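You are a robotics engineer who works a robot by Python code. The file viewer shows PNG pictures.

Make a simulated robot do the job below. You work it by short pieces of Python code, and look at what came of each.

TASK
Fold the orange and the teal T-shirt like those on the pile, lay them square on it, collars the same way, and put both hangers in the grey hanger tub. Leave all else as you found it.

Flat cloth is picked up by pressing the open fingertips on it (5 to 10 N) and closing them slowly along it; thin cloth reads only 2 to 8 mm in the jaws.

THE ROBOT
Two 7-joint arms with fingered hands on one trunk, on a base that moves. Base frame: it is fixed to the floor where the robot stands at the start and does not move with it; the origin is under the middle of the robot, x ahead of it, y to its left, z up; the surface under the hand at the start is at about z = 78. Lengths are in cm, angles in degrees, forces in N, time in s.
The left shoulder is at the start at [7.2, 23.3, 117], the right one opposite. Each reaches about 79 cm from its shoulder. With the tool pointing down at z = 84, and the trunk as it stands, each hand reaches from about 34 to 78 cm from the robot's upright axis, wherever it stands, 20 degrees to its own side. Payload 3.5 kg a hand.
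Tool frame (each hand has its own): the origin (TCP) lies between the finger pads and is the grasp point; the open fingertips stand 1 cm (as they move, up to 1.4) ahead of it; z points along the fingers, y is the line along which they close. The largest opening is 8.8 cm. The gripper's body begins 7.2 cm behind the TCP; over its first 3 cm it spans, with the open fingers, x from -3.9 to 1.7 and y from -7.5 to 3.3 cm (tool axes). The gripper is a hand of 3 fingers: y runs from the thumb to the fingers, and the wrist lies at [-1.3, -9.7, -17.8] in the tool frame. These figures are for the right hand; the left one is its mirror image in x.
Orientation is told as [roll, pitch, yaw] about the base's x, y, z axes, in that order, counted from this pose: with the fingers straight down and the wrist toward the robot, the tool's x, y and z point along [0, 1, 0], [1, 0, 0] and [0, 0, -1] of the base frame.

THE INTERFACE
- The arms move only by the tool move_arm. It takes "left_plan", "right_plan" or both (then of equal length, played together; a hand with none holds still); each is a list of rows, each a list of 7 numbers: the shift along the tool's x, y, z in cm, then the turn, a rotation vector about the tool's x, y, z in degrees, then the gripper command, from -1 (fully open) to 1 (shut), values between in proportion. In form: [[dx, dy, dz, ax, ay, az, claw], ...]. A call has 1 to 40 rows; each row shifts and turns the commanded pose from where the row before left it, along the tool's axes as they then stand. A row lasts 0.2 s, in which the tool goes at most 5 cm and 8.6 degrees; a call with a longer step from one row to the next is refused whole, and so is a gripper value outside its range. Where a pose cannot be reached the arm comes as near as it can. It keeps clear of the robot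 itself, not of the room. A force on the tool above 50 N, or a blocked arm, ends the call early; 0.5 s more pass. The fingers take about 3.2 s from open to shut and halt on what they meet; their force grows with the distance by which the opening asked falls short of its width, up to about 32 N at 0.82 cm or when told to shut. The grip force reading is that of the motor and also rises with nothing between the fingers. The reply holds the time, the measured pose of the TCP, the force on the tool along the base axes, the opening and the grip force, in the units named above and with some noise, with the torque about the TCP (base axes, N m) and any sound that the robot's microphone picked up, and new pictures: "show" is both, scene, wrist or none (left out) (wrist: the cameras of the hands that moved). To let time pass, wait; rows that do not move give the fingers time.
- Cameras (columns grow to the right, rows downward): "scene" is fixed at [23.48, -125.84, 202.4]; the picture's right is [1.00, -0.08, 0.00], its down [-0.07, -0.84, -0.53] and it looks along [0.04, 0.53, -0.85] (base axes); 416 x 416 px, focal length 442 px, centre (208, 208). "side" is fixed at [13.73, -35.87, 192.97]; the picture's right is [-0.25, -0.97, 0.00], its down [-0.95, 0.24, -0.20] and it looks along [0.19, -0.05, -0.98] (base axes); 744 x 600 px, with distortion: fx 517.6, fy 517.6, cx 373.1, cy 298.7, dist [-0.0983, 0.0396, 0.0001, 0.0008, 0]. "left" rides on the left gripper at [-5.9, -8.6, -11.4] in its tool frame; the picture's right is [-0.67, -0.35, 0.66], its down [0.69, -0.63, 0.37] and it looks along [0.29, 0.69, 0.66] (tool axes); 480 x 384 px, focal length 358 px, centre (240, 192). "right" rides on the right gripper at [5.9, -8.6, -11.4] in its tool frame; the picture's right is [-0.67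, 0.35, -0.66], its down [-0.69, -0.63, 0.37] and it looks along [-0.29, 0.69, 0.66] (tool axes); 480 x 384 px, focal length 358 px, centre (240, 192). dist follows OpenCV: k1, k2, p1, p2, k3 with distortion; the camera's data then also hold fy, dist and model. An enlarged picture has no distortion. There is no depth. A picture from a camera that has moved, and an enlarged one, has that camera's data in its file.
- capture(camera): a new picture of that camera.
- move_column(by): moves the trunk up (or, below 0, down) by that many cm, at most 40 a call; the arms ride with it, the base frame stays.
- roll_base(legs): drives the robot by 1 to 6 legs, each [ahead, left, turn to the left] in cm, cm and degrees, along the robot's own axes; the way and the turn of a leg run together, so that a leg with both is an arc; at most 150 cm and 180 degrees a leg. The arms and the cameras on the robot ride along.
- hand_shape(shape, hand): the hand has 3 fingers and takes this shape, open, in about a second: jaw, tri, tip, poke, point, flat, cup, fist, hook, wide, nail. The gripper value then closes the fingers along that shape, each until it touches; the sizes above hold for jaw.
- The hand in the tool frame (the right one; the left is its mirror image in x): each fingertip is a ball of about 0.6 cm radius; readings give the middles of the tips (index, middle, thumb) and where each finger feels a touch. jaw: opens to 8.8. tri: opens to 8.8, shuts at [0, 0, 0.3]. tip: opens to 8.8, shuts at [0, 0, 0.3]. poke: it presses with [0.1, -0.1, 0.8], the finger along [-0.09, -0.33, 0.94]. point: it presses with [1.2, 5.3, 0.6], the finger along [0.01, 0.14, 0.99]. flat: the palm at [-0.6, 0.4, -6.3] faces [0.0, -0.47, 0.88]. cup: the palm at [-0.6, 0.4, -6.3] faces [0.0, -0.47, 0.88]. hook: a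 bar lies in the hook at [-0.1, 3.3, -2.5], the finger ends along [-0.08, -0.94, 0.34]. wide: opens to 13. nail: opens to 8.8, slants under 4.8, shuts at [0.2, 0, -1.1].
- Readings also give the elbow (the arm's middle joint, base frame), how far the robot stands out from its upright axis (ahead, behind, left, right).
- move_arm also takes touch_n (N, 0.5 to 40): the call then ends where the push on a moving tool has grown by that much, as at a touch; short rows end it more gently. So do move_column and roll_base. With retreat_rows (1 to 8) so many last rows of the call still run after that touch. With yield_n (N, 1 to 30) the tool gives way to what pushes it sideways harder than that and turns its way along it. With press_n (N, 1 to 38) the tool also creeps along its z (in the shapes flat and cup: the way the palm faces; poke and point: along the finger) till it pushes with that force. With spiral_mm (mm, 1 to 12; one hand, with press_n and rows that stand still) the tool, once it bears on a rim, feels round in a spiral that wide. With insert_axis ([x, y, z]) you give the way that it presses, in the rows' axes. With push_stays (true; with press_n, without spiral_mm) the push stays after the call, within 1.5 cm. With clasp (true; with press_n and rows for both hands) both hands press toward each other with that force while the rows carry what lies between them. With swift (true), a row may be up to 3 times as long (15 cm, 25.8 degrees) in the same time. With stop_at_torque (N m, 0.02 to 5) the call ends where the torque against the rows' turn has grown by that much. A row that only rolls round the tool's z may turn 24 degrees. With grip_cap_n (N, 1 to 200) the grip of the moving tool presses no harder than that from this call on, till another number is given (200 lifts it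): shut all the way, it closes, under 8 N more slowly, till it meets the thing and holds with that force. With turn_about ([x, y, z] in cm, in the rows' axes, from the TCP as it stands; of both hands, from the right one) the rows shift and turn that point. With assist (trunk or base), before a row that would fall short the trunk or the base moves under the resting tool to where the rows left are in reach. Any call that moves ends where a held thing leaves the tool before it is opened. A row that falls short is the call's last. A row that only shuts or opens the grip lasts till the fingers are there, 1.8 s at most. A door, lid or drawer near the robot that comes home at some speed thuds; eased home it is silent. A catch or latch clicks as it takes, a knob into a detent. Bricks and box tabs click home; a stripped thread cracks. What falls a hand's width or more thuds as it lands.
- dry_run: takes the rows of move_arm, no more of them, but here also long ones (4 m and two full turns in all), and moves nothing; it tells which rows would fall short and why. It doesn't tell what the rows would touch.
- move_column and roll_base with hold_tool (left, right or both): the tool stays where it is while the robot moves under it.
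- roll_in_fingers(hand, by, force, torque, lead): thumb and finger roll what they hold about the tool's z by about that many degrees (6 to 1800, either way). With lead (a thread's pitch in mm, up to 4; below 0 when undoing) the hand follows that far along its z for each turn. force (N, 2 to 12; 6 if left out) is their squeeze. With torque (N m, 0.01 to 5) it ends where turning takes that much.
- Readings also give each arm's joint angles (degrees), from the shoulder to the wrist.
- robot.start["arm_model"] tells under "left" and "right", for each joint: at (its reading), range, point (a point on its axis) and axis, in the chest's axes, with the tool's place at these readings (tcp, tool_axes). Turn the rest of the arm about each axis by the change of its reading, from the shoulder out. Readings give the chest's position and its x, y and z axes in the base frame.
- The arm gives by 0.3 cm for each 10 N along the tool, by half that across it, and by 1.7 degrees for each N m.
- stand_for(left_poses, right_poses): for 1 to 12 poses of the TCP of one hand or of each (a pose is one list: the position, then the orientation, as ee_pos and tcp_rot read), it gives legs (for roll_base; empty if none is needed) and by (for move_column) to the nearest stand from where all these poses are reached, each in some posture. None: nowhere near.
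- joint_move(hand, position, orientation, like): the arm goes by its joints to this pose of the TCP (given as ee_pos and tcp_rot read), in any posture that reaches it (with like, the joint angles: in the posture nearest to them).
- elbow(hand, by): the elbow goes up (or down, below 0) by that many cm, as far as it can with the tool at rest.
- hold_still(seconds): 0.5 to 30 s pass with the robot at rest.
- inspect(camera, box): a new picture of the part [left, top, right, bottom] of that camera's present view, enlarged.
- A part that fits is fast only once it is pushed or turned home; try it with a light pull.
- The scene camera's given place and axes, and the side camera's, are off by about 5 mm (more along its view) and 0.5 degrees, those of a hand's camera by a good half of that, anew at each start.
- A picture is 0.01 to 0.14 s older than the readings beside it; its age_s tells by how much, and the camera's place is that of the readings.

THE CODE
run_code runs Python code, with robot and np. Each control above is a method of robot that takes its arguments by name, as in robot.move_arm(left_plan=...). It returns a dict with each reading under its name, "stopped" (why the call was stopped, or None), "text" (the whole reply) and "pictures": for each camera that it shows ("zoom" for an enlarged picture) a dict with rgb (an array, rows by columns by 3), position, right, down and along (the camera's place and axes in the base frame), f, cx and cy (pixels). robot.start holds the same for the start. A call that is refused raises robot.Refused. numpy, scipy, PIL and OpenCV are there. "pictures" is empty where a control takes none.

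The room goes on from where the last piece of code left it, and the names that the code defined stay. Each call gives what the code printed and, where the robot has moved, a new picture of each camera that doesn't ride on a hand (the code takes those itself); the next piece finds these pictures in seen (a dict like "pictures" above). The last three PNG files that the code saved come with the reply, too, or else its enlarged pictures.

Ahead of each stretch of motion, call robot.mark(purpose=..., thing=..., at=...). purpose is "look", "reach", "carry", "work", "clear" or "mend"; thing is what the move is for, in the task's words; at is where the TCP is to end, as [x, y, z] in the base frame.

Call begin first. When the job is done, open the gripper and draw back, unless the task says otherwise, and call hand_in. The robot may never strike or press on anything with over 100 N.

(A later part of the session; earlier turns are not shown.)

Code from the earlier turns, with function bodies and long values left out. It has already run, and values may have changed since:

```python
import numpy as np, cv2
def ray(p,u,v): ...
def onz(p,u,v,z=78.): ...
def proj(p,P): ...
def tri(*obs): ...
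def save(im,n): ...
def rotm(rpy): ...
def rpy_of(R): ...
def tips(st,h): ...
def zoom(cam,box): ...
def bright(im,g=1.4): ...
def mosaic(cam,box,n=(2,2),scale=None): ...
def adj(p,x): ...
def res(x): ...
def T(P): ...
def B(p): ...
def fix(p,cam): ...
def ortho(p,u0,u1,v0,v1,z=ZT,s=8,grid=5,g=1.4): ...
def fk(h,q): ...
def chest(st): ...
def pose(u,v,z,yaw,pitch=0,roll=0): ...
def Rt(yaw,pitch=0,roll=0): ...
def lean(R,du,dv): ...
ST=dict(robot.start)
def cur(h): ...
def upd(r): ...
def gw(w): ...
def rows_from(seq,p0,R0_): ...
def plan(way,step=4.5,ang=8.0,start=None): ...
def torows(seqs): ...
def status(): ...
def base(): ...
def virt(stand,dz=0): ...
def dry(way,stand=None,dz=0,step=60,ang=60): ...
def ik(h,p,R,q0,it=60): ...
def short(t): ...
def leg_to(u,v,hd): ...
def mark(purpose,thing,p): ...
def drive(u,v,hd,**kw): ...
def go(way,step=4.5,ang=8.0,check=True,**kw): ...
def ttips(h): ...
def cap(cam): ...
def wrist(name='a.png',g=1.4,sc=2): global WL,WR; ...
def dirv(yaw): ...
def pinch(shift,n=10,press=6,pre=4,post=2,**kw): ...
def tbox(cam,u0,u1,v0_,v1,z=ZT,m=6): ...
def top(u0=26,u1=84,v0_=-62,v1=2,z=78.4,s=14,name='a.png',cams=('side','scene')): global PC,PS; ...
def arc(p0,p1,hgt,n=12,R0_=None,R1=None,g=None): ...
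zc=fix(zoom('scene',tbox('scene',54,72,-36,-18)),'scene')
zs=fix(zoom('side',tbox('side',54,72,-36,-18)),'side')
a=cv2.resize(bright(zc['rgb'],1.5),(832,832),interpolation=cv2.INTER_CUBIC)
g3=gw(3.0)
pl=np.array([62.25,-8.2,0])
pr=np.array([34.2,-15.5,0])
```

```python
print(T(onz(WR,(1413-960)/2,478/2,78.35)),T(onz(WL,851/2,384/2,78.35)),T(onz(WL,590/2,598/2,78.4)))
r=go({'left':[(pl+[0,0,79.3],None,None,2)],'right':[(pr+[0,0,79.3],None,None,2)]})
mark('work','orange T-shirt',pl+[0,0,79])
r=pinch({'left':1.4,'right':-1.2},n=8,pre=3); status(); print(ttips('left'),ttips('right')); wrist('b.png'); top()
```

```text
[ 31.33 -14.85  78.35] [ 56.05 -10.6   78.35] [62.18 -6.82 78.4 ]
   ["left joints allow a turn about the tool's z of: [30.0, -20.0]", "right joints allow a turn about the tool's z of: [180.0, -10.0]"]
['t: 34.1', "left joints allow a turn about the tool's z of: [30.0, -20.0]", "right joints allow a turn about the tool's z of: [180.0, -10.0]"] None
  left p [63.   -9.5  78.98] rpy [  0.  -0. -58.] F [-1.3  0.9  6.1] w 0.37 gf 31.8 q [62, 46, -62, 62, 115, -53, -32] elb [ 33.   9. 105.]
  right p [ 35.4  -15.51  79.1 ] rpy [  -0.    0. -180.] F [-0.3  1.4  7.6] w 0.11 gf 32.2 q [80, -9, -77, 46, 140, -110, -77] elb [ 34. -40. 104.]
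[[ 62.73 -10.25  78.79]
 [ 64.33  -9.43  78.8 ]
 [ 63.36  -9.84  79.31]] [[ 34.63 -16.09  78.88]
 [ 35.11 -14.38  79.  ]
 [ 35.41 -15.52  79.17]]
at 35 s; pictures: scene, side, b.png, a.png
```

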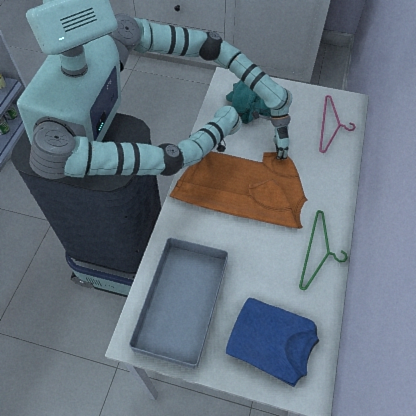

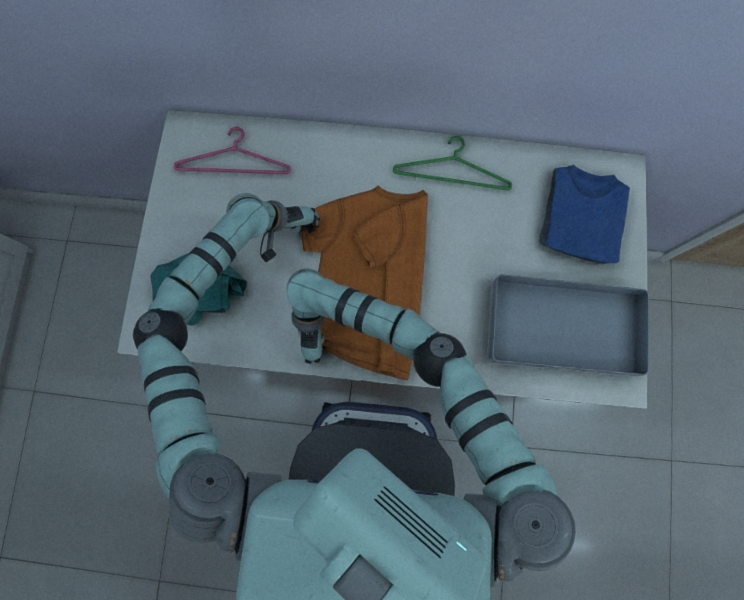

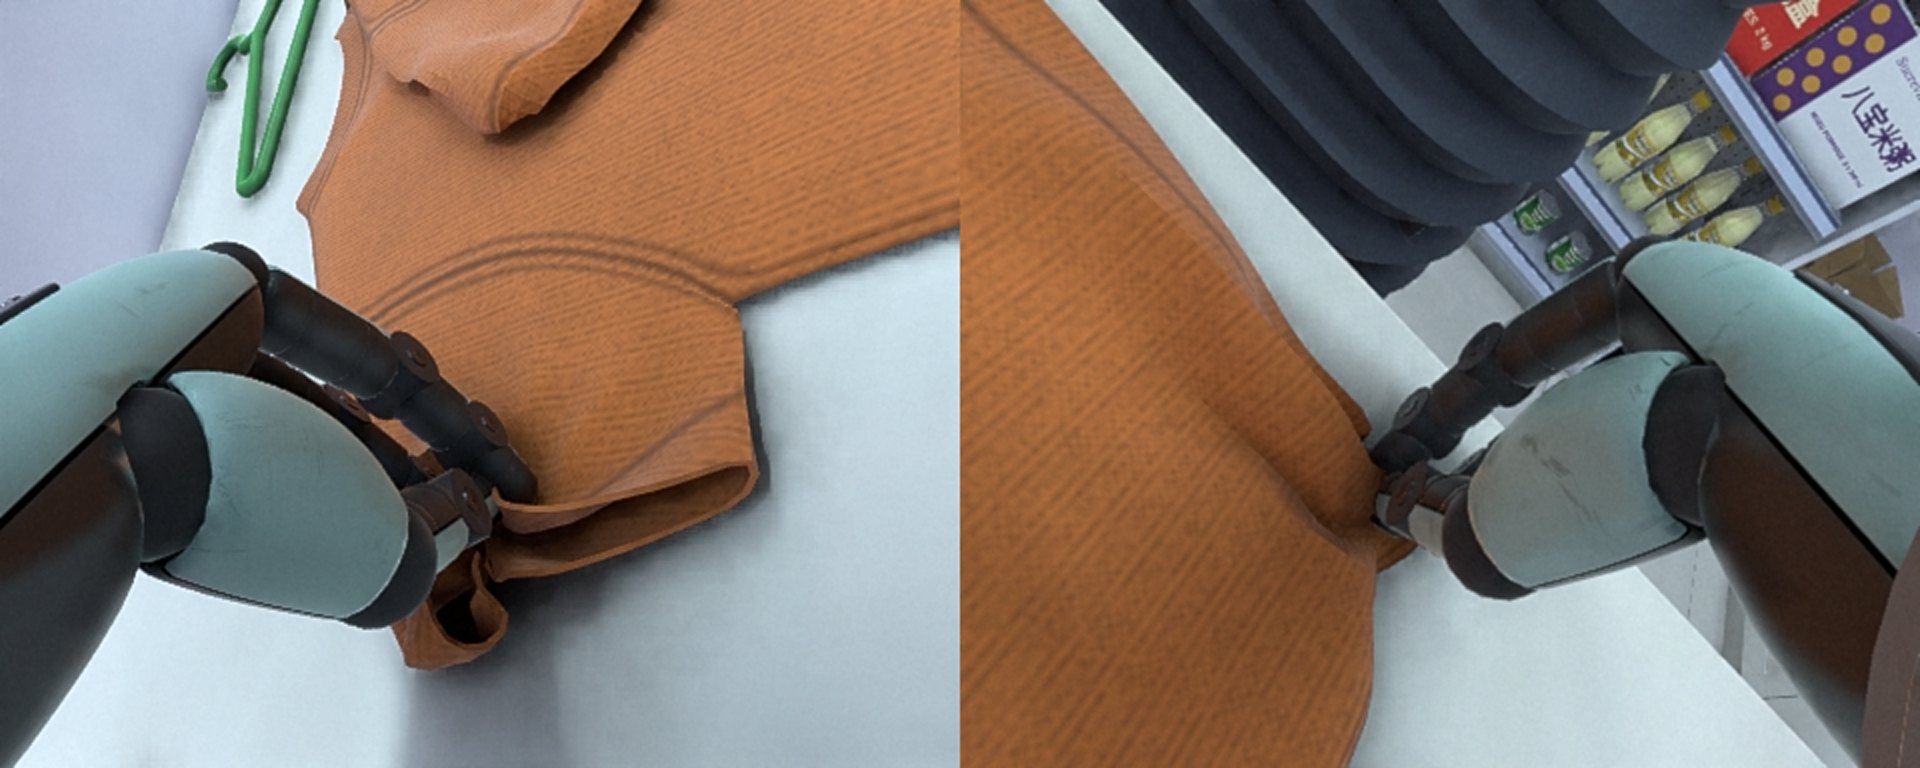

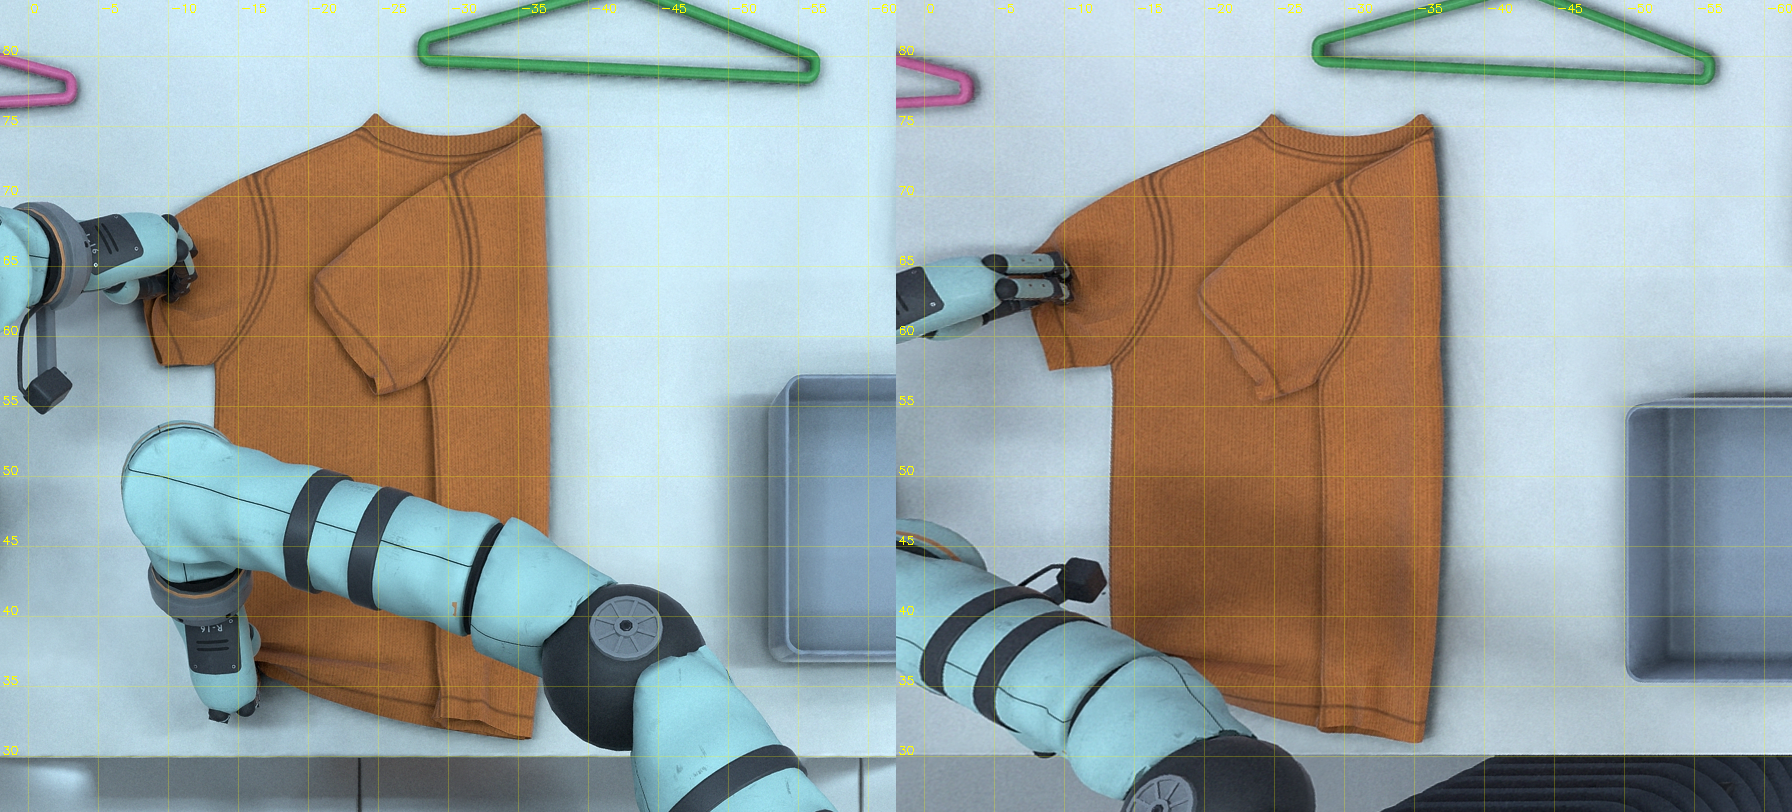

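```python
pl,Rl=cur('left'); pr,Rr=cur('right')
el=np.array([63.0,-28.0,80.5]); er=np.array([35.0,-22.3,80.3])
mark('work','orange T-shirt',el)
r=go({'left':arc(pl,el,8.0,14),'right':arc(pr,er,3.2,14)}); status(); wrist('b.png'); top()
```

```text
STOPPED stopped in row 1 (right hand): the held thing left the tool; the commanded pose is now the measured one
   ["left joints allow a turn about the tool's z of: [30.0, -20.0]", "right joints allow a turn about the tool's z of: [190.0, -10.0]", 'stopped in row 1 (right hand): the held thing left the tool; the commanded pose is now the measured one']
  left p [63.   -9.62 80.14] rpy [  0.  -0. -58.] F [-0.1  0.8 -0.1] w 0.3 gf 32.2 q [63, 48, -62, 64, 114, -54, -29] elb [ 33.   9. 106.]
  right p [ 35.38 -15.49  79.43] rpy [  -0.    0. -180.] F [-0.8  1.6 -1.3] w 0.0 gf 32.2 q [80, -8, -77, 48, 140, -110, -76] elb [ 34. -40. 104.]
at 36 s; pictures: scene, side, b.png, a.png
```

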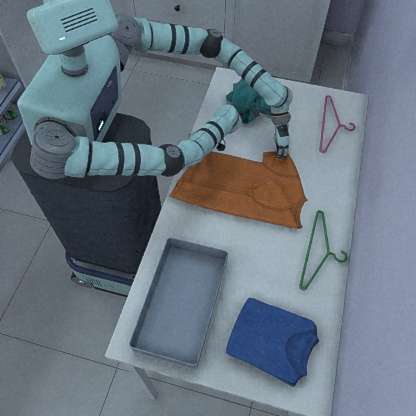

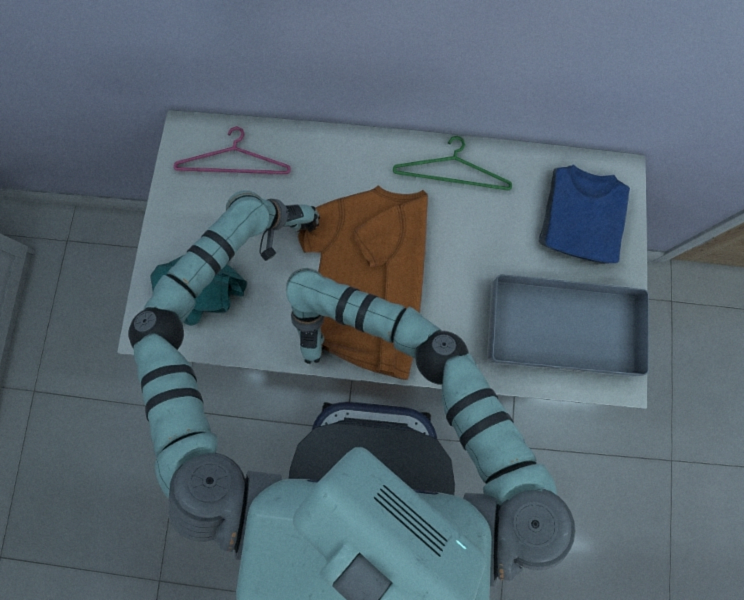

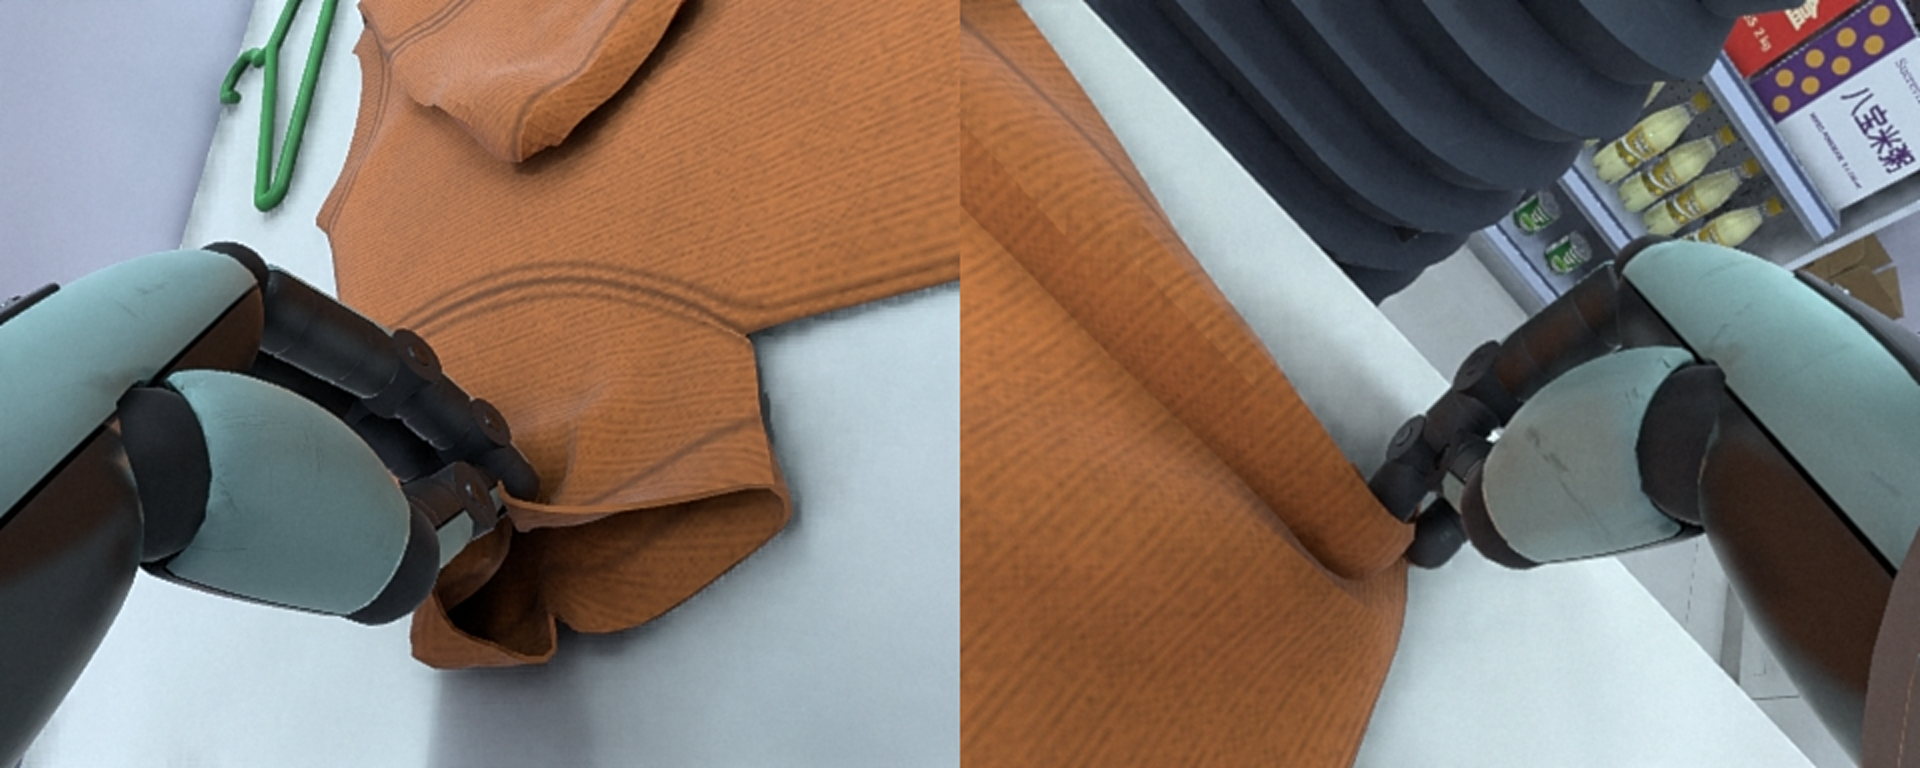

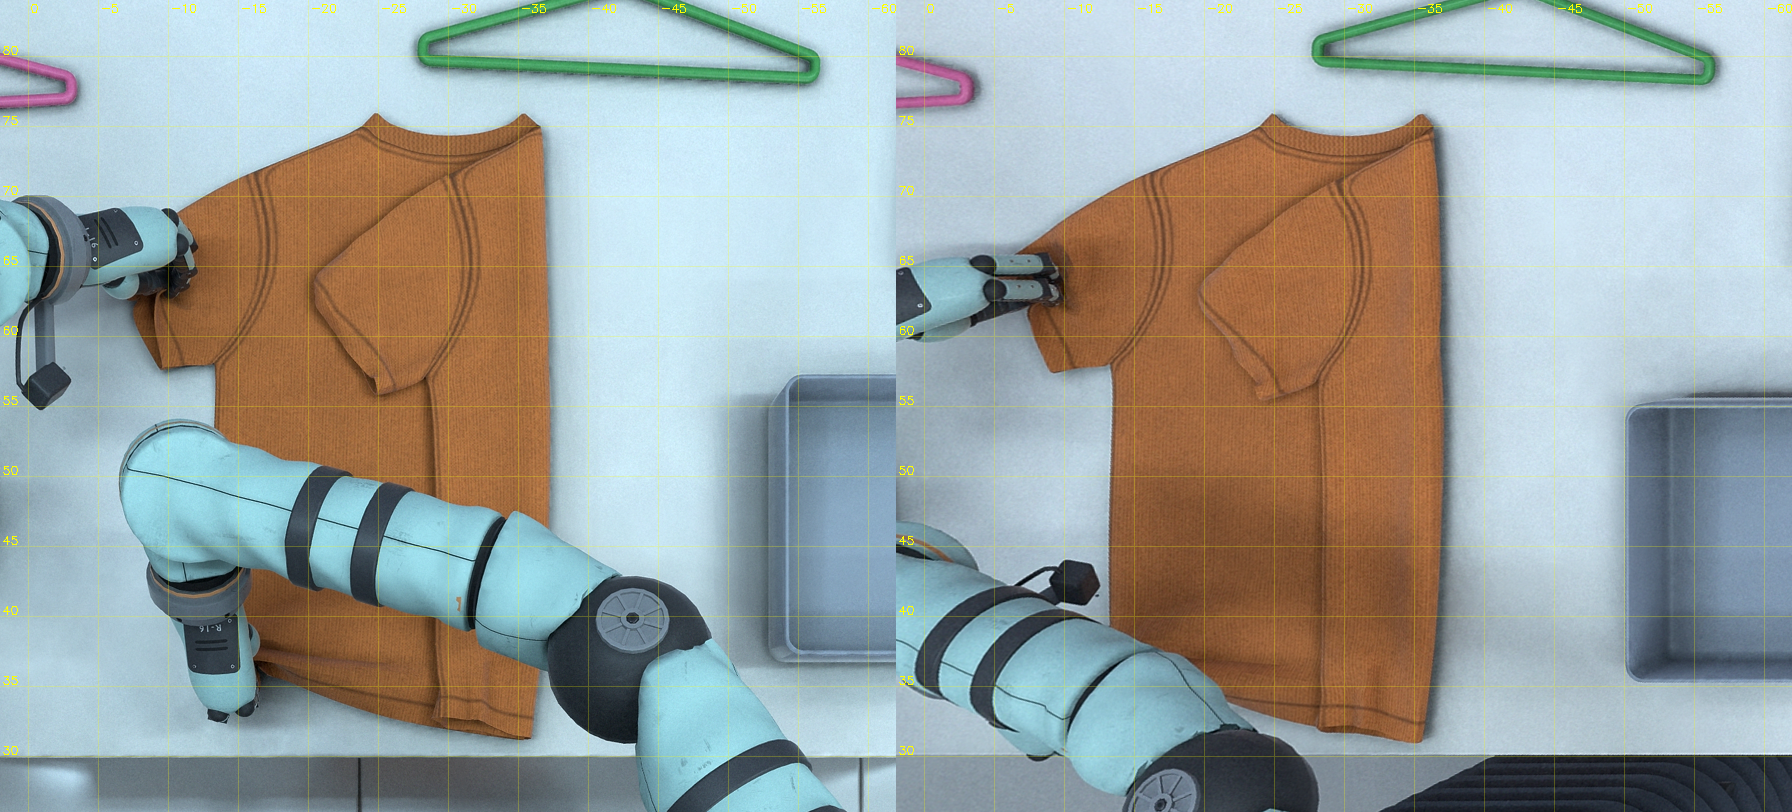

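```python
print(ST['right_fingertips'],ST['left_fingertips'],[ (k,v) for k,v in ST.items() if 'touch' in k or 'feel' in k])
mark('mend','orange T-shirt',[34.5,-15.5,82])
r=go({'right':[([34.3,-15.3,79.7],None,gw(3.0),4),([34.5,-15.5,82.5],Rt(152),gw(4.0),4)]}); status(); wrist('b.png'); top()
```

```text
[[0.47, -0.53, -0.08], [-0.9, -0.41, -0.23], [-0.19, 1.52, -0.75]] [[-0.72, 0.59, 0.2], [0.72, 0.6, 0.19], [-0.05, 0.72, -0.36]] []
   ["right joints allow a turn about the tool's z of: [50.0, -50.0]"]
  left p [62.98 -9.62 80.15] rpy [  0.  -0. -58.] F [0.2 0.7 0.5] w 0.3 gf 32.1 q [63, 48, -62, 64, 115, -54, -29] elb [ 33.   9. 106.]
  right p [ 34.43 -15.51  82.57] rpy [  0.  -0. 152.] F [ 0.1  1.6 -0.8] w 2.89 gf 0.1 q [83, 6, -83, 72, 136, -80, -57] elb [ 37. -46. 107.]
at 38 s; pictures: scene, side, b.png, a.png
```

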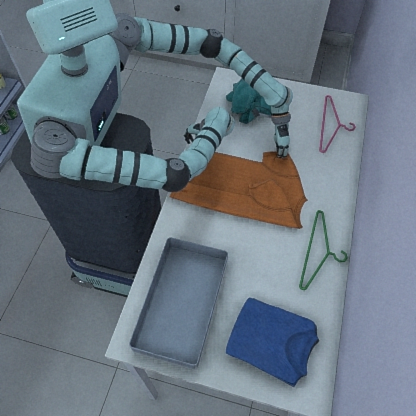

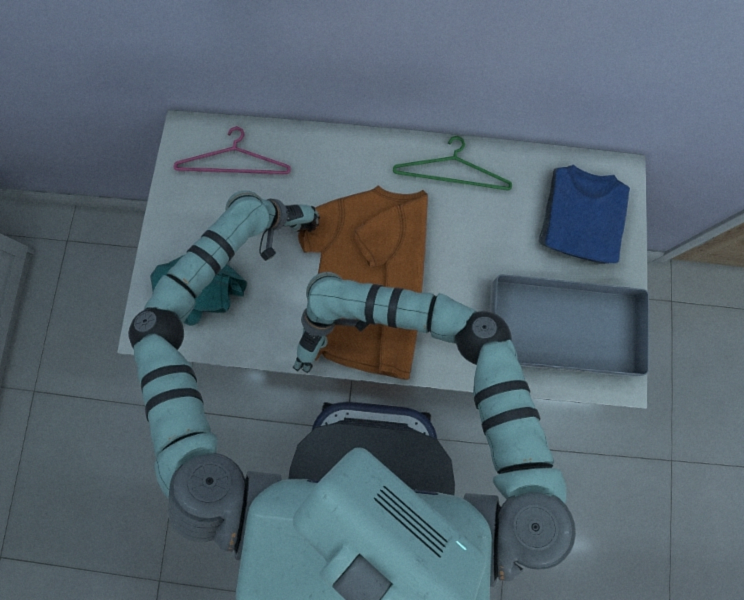

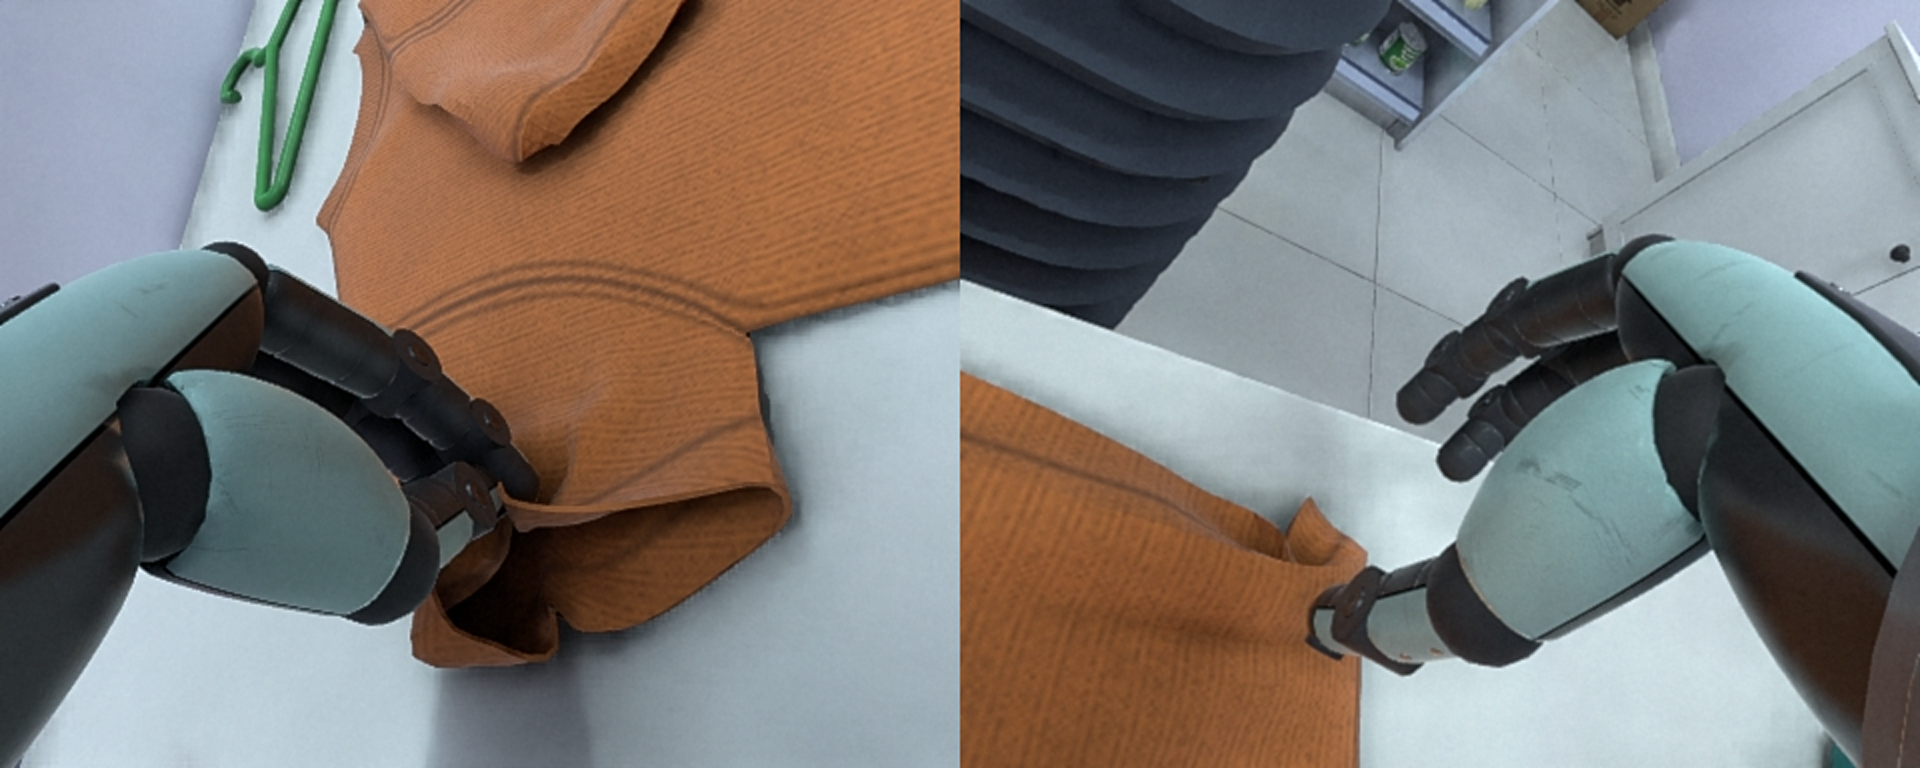

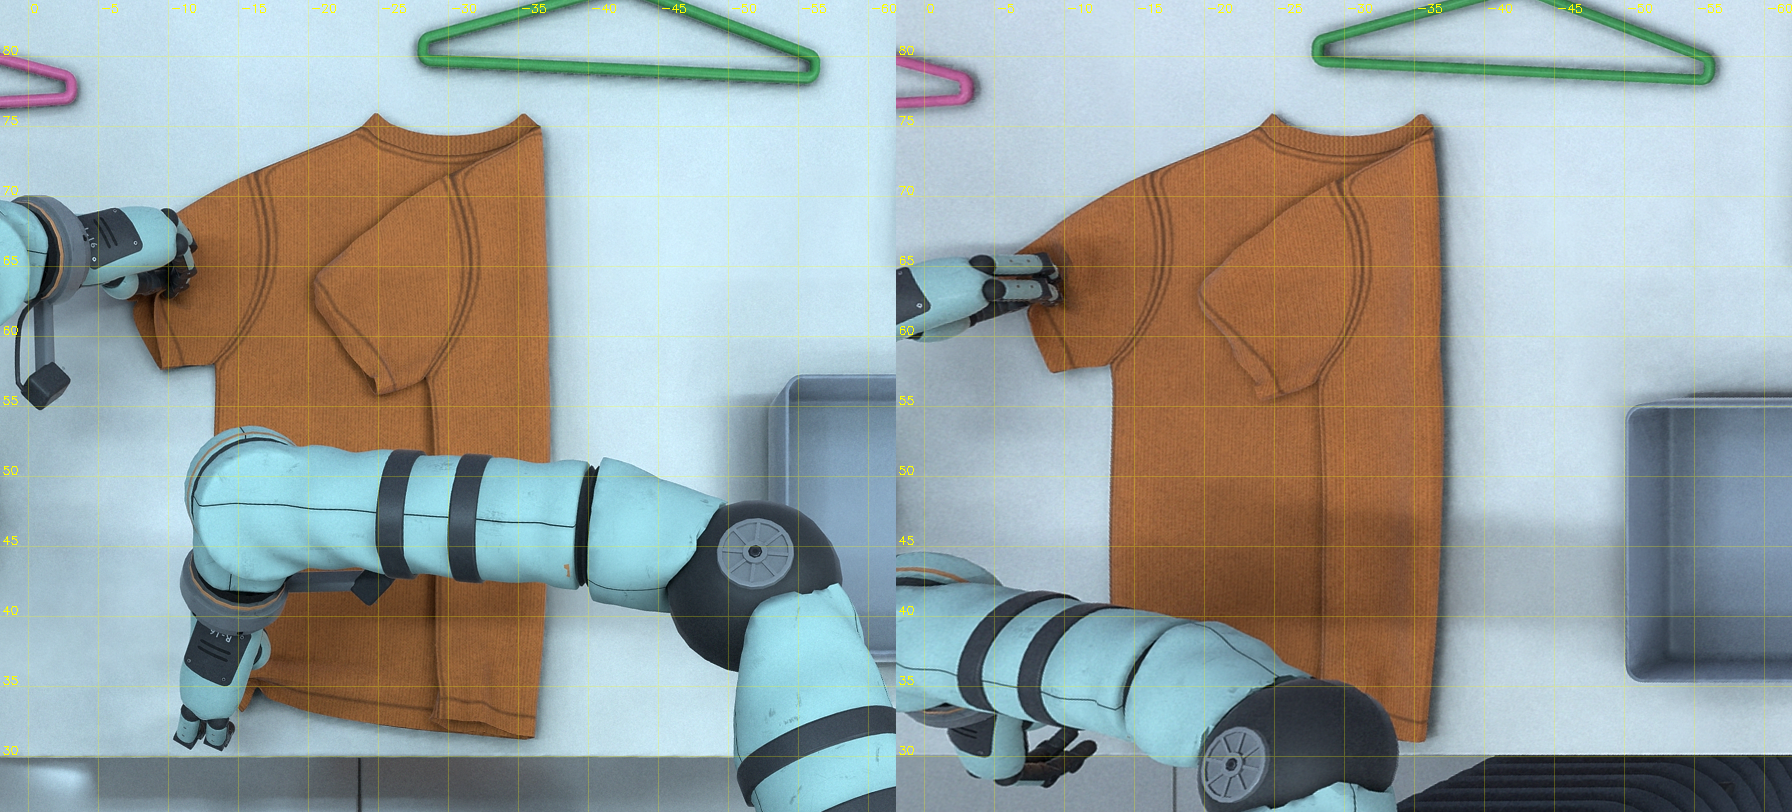

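```python
print(ST['right_fingertips'])
for z in (78.35,79.0,79.6):
    print(z,[T(onz(WR,(a-960)/2,b/2,z))[:2] for a,b in [(1310,497),(1366,553),(1360,660),(1360,765),(1287,560),(1200,480),(1100,422)]])
z=zoom('right',[100,220,240,330]); save(bright(z['rgb']),'a.png')
z=zoom('side',tbox('side',29,41,-24,-10)); save(bright(z['rgb']),'b.png')
print(robot.capture(camera='right')['text'])
```

```text
[[0.76, 2.68, 0.39], [-1.1, 2.23, 0.34], [-0.17, -2.5, 0.32]]
78.35 [array([ 32.79, -15.6 ]), array([ 33.95, -13.77]), array([ 36.64, -13.82]), array([ 38.95, -13.69]), array([ 34.52, -16.1 ]), array([ 33.04, -18.57]), array([ 32.28, -21.01])]
79.0 [array([ 33.06, -15.98]), array([ 34.16, -14.22]), array([ 36.75, -14.27]), array([ 38.96, -14.15]), array([ 34.72, -16.46]), array([ 33.3 , -18.83]), array([ 32.57, -21.16])]
79.6 [array([ 33.3 , -16.33]), array([ 34.37, -14.64]), array([ 36.85, -14.68]), array([ 38.97, -14.57]), array([ 34.9 , -16.78]), array([ 33.54, -19.06]), array([ 32.83, -21.3 ])]
taken
at 38 s; pictures: a.png, b.png
```

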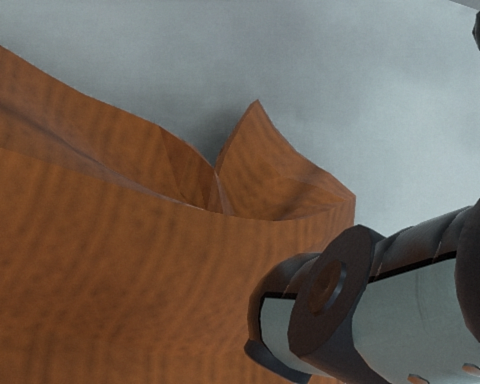

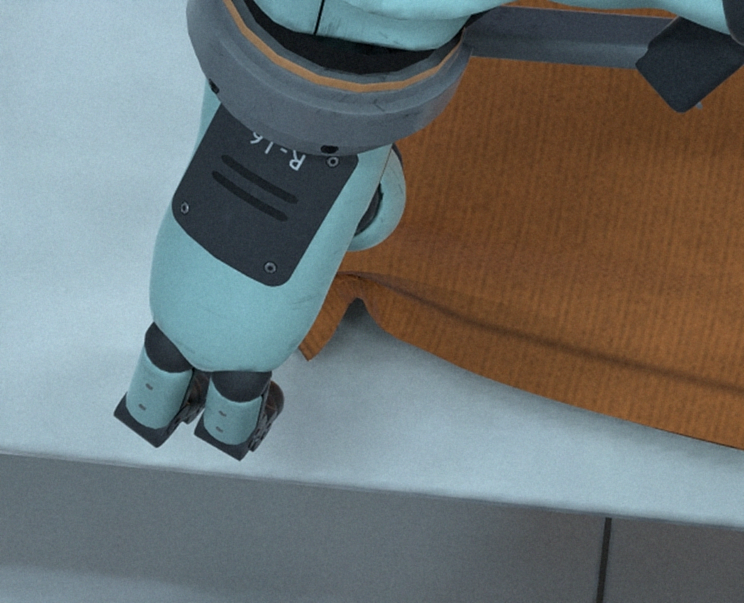

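```python
mark('mend','orange T-shirt',[35.7,-15.6,79])
r=go({'right':[([35.7,-15.5,81.5],Rt(115),gw(3.0),3),([35.7,-15.5,79.4],Rt(108),None,3)]}); print(ttips('right'))
r=pinch({'right':-0.7},n=8,pre=3,grip_cap_n=14); status(); print(ST['right_fingertips']); wrist('b.png'); top()
```

```text
["right joints allow a turn about the tool's z of: [0.0, -80.0]"]
[[ 34.7  -13.7   78.98]
 [ 36.02 -13.2   79.06]
 [ 36.46 -17.56  79.11]]
['t: 43.6', "right joints allow a turn about the tool's z of: [0.0, -80.0]"] None
  left p [62.96 -9.63 80.17] rpy [  0.  -0. -58.] F [0.5 0.6 0.4] w 0.3 gf 32.0 q [63, 48, -62, 64, 115, -54, -29] elb [ 33.   9. 106.]
  right p [ 35.95 -16.16  79.03] rpy [ -0.  -0. 108.] F [-0.5  2.7  5.5] w 0.78 gf 13.8 q [84, 17, -94, 89, 100, -39, -15] elb [ 39. -52. 108.]
[[0.42, 0.81, 0.33], [-0.87, 0.94, 0.21], [0.07, -0.53, 0.12]]
at 44 s; pictures: scene, side, b.png, a.png
```

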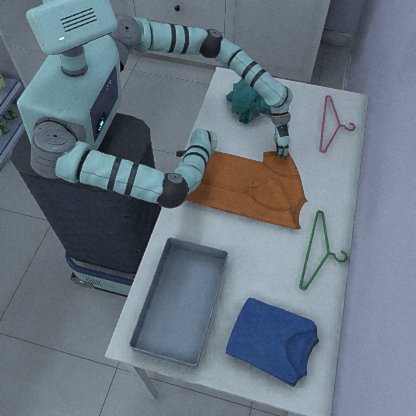

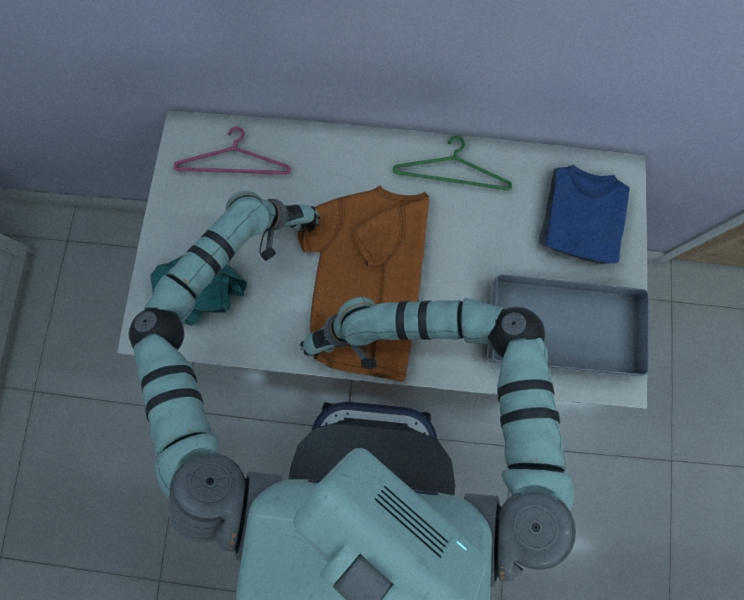

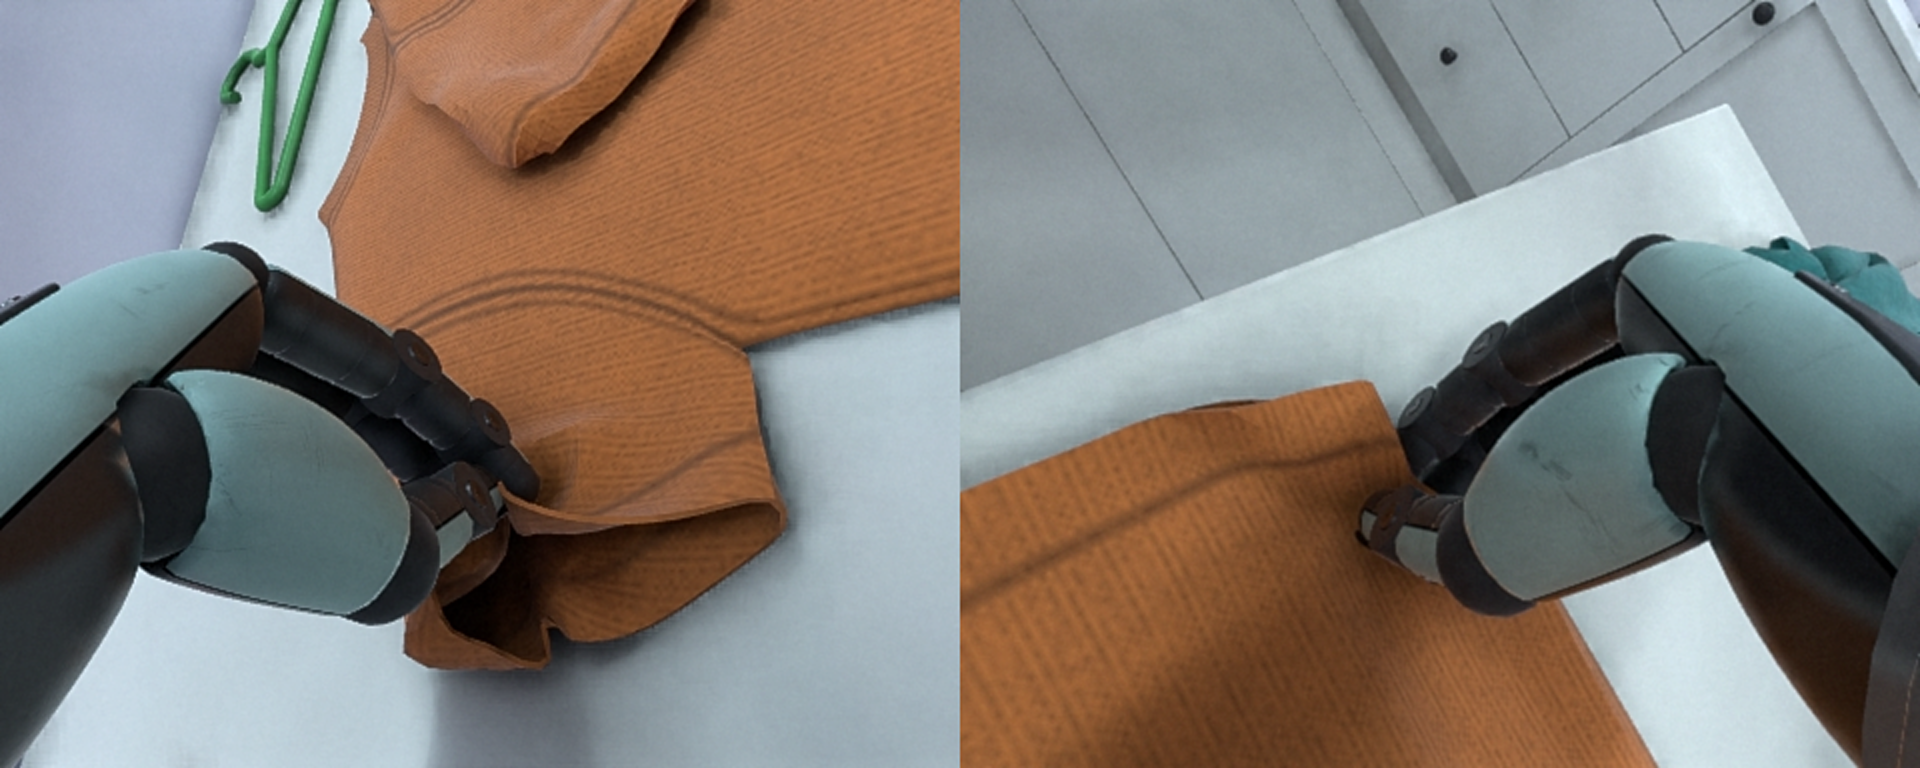

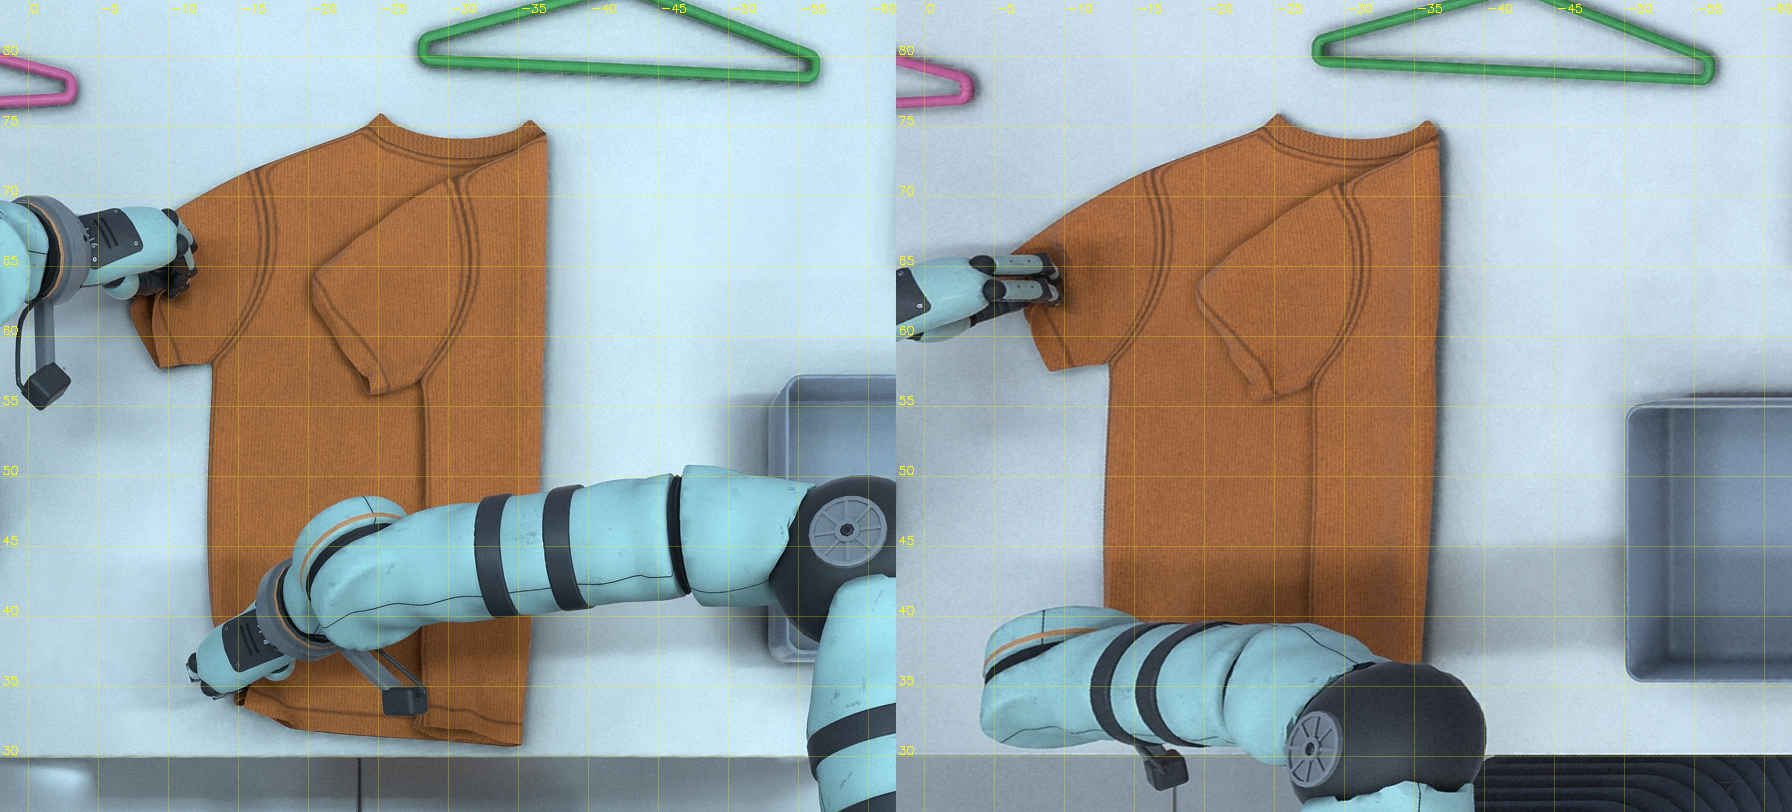

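```python
pl,Rl=cur('left'); pr,Rr=cur('right')
el=np.array([63.6,-28.2,80.6]); er=np.array([35.6,-20.8,80.4])
mark('work','orange T-shirt',el)
r=go({'left':arc(pl,el,7.5,14),'right':arc(pr,er,2.3,14)}); status(); wrist('b.png'); top()
```

```text
["left joints allow a turn about the tool's z of: [20.0, -10.0]", "right joints allow a turn about the tool's z of: [0.0, -230.0]"]
  left p [ 63.65 -28.29  80.55] rpy [  0.  -0. -58.] F [0.2 1.  0.6] w 0.3 gf 32.2 q [74, 27, -70, 57, 99, -48, -8] elb [ 37.  -2. 106.]
  right p [ 35.62 -20.81  80.29] rpy [ -0.   0. 108.] F [0.8 0.5 0.2] w 0.78 gf 13.7 q [84, 26, -95, 100, 97, -38, -12] elb [ 39. -56. 109.]
at 48 s; pictures: scene, side, b.png, a.png
```

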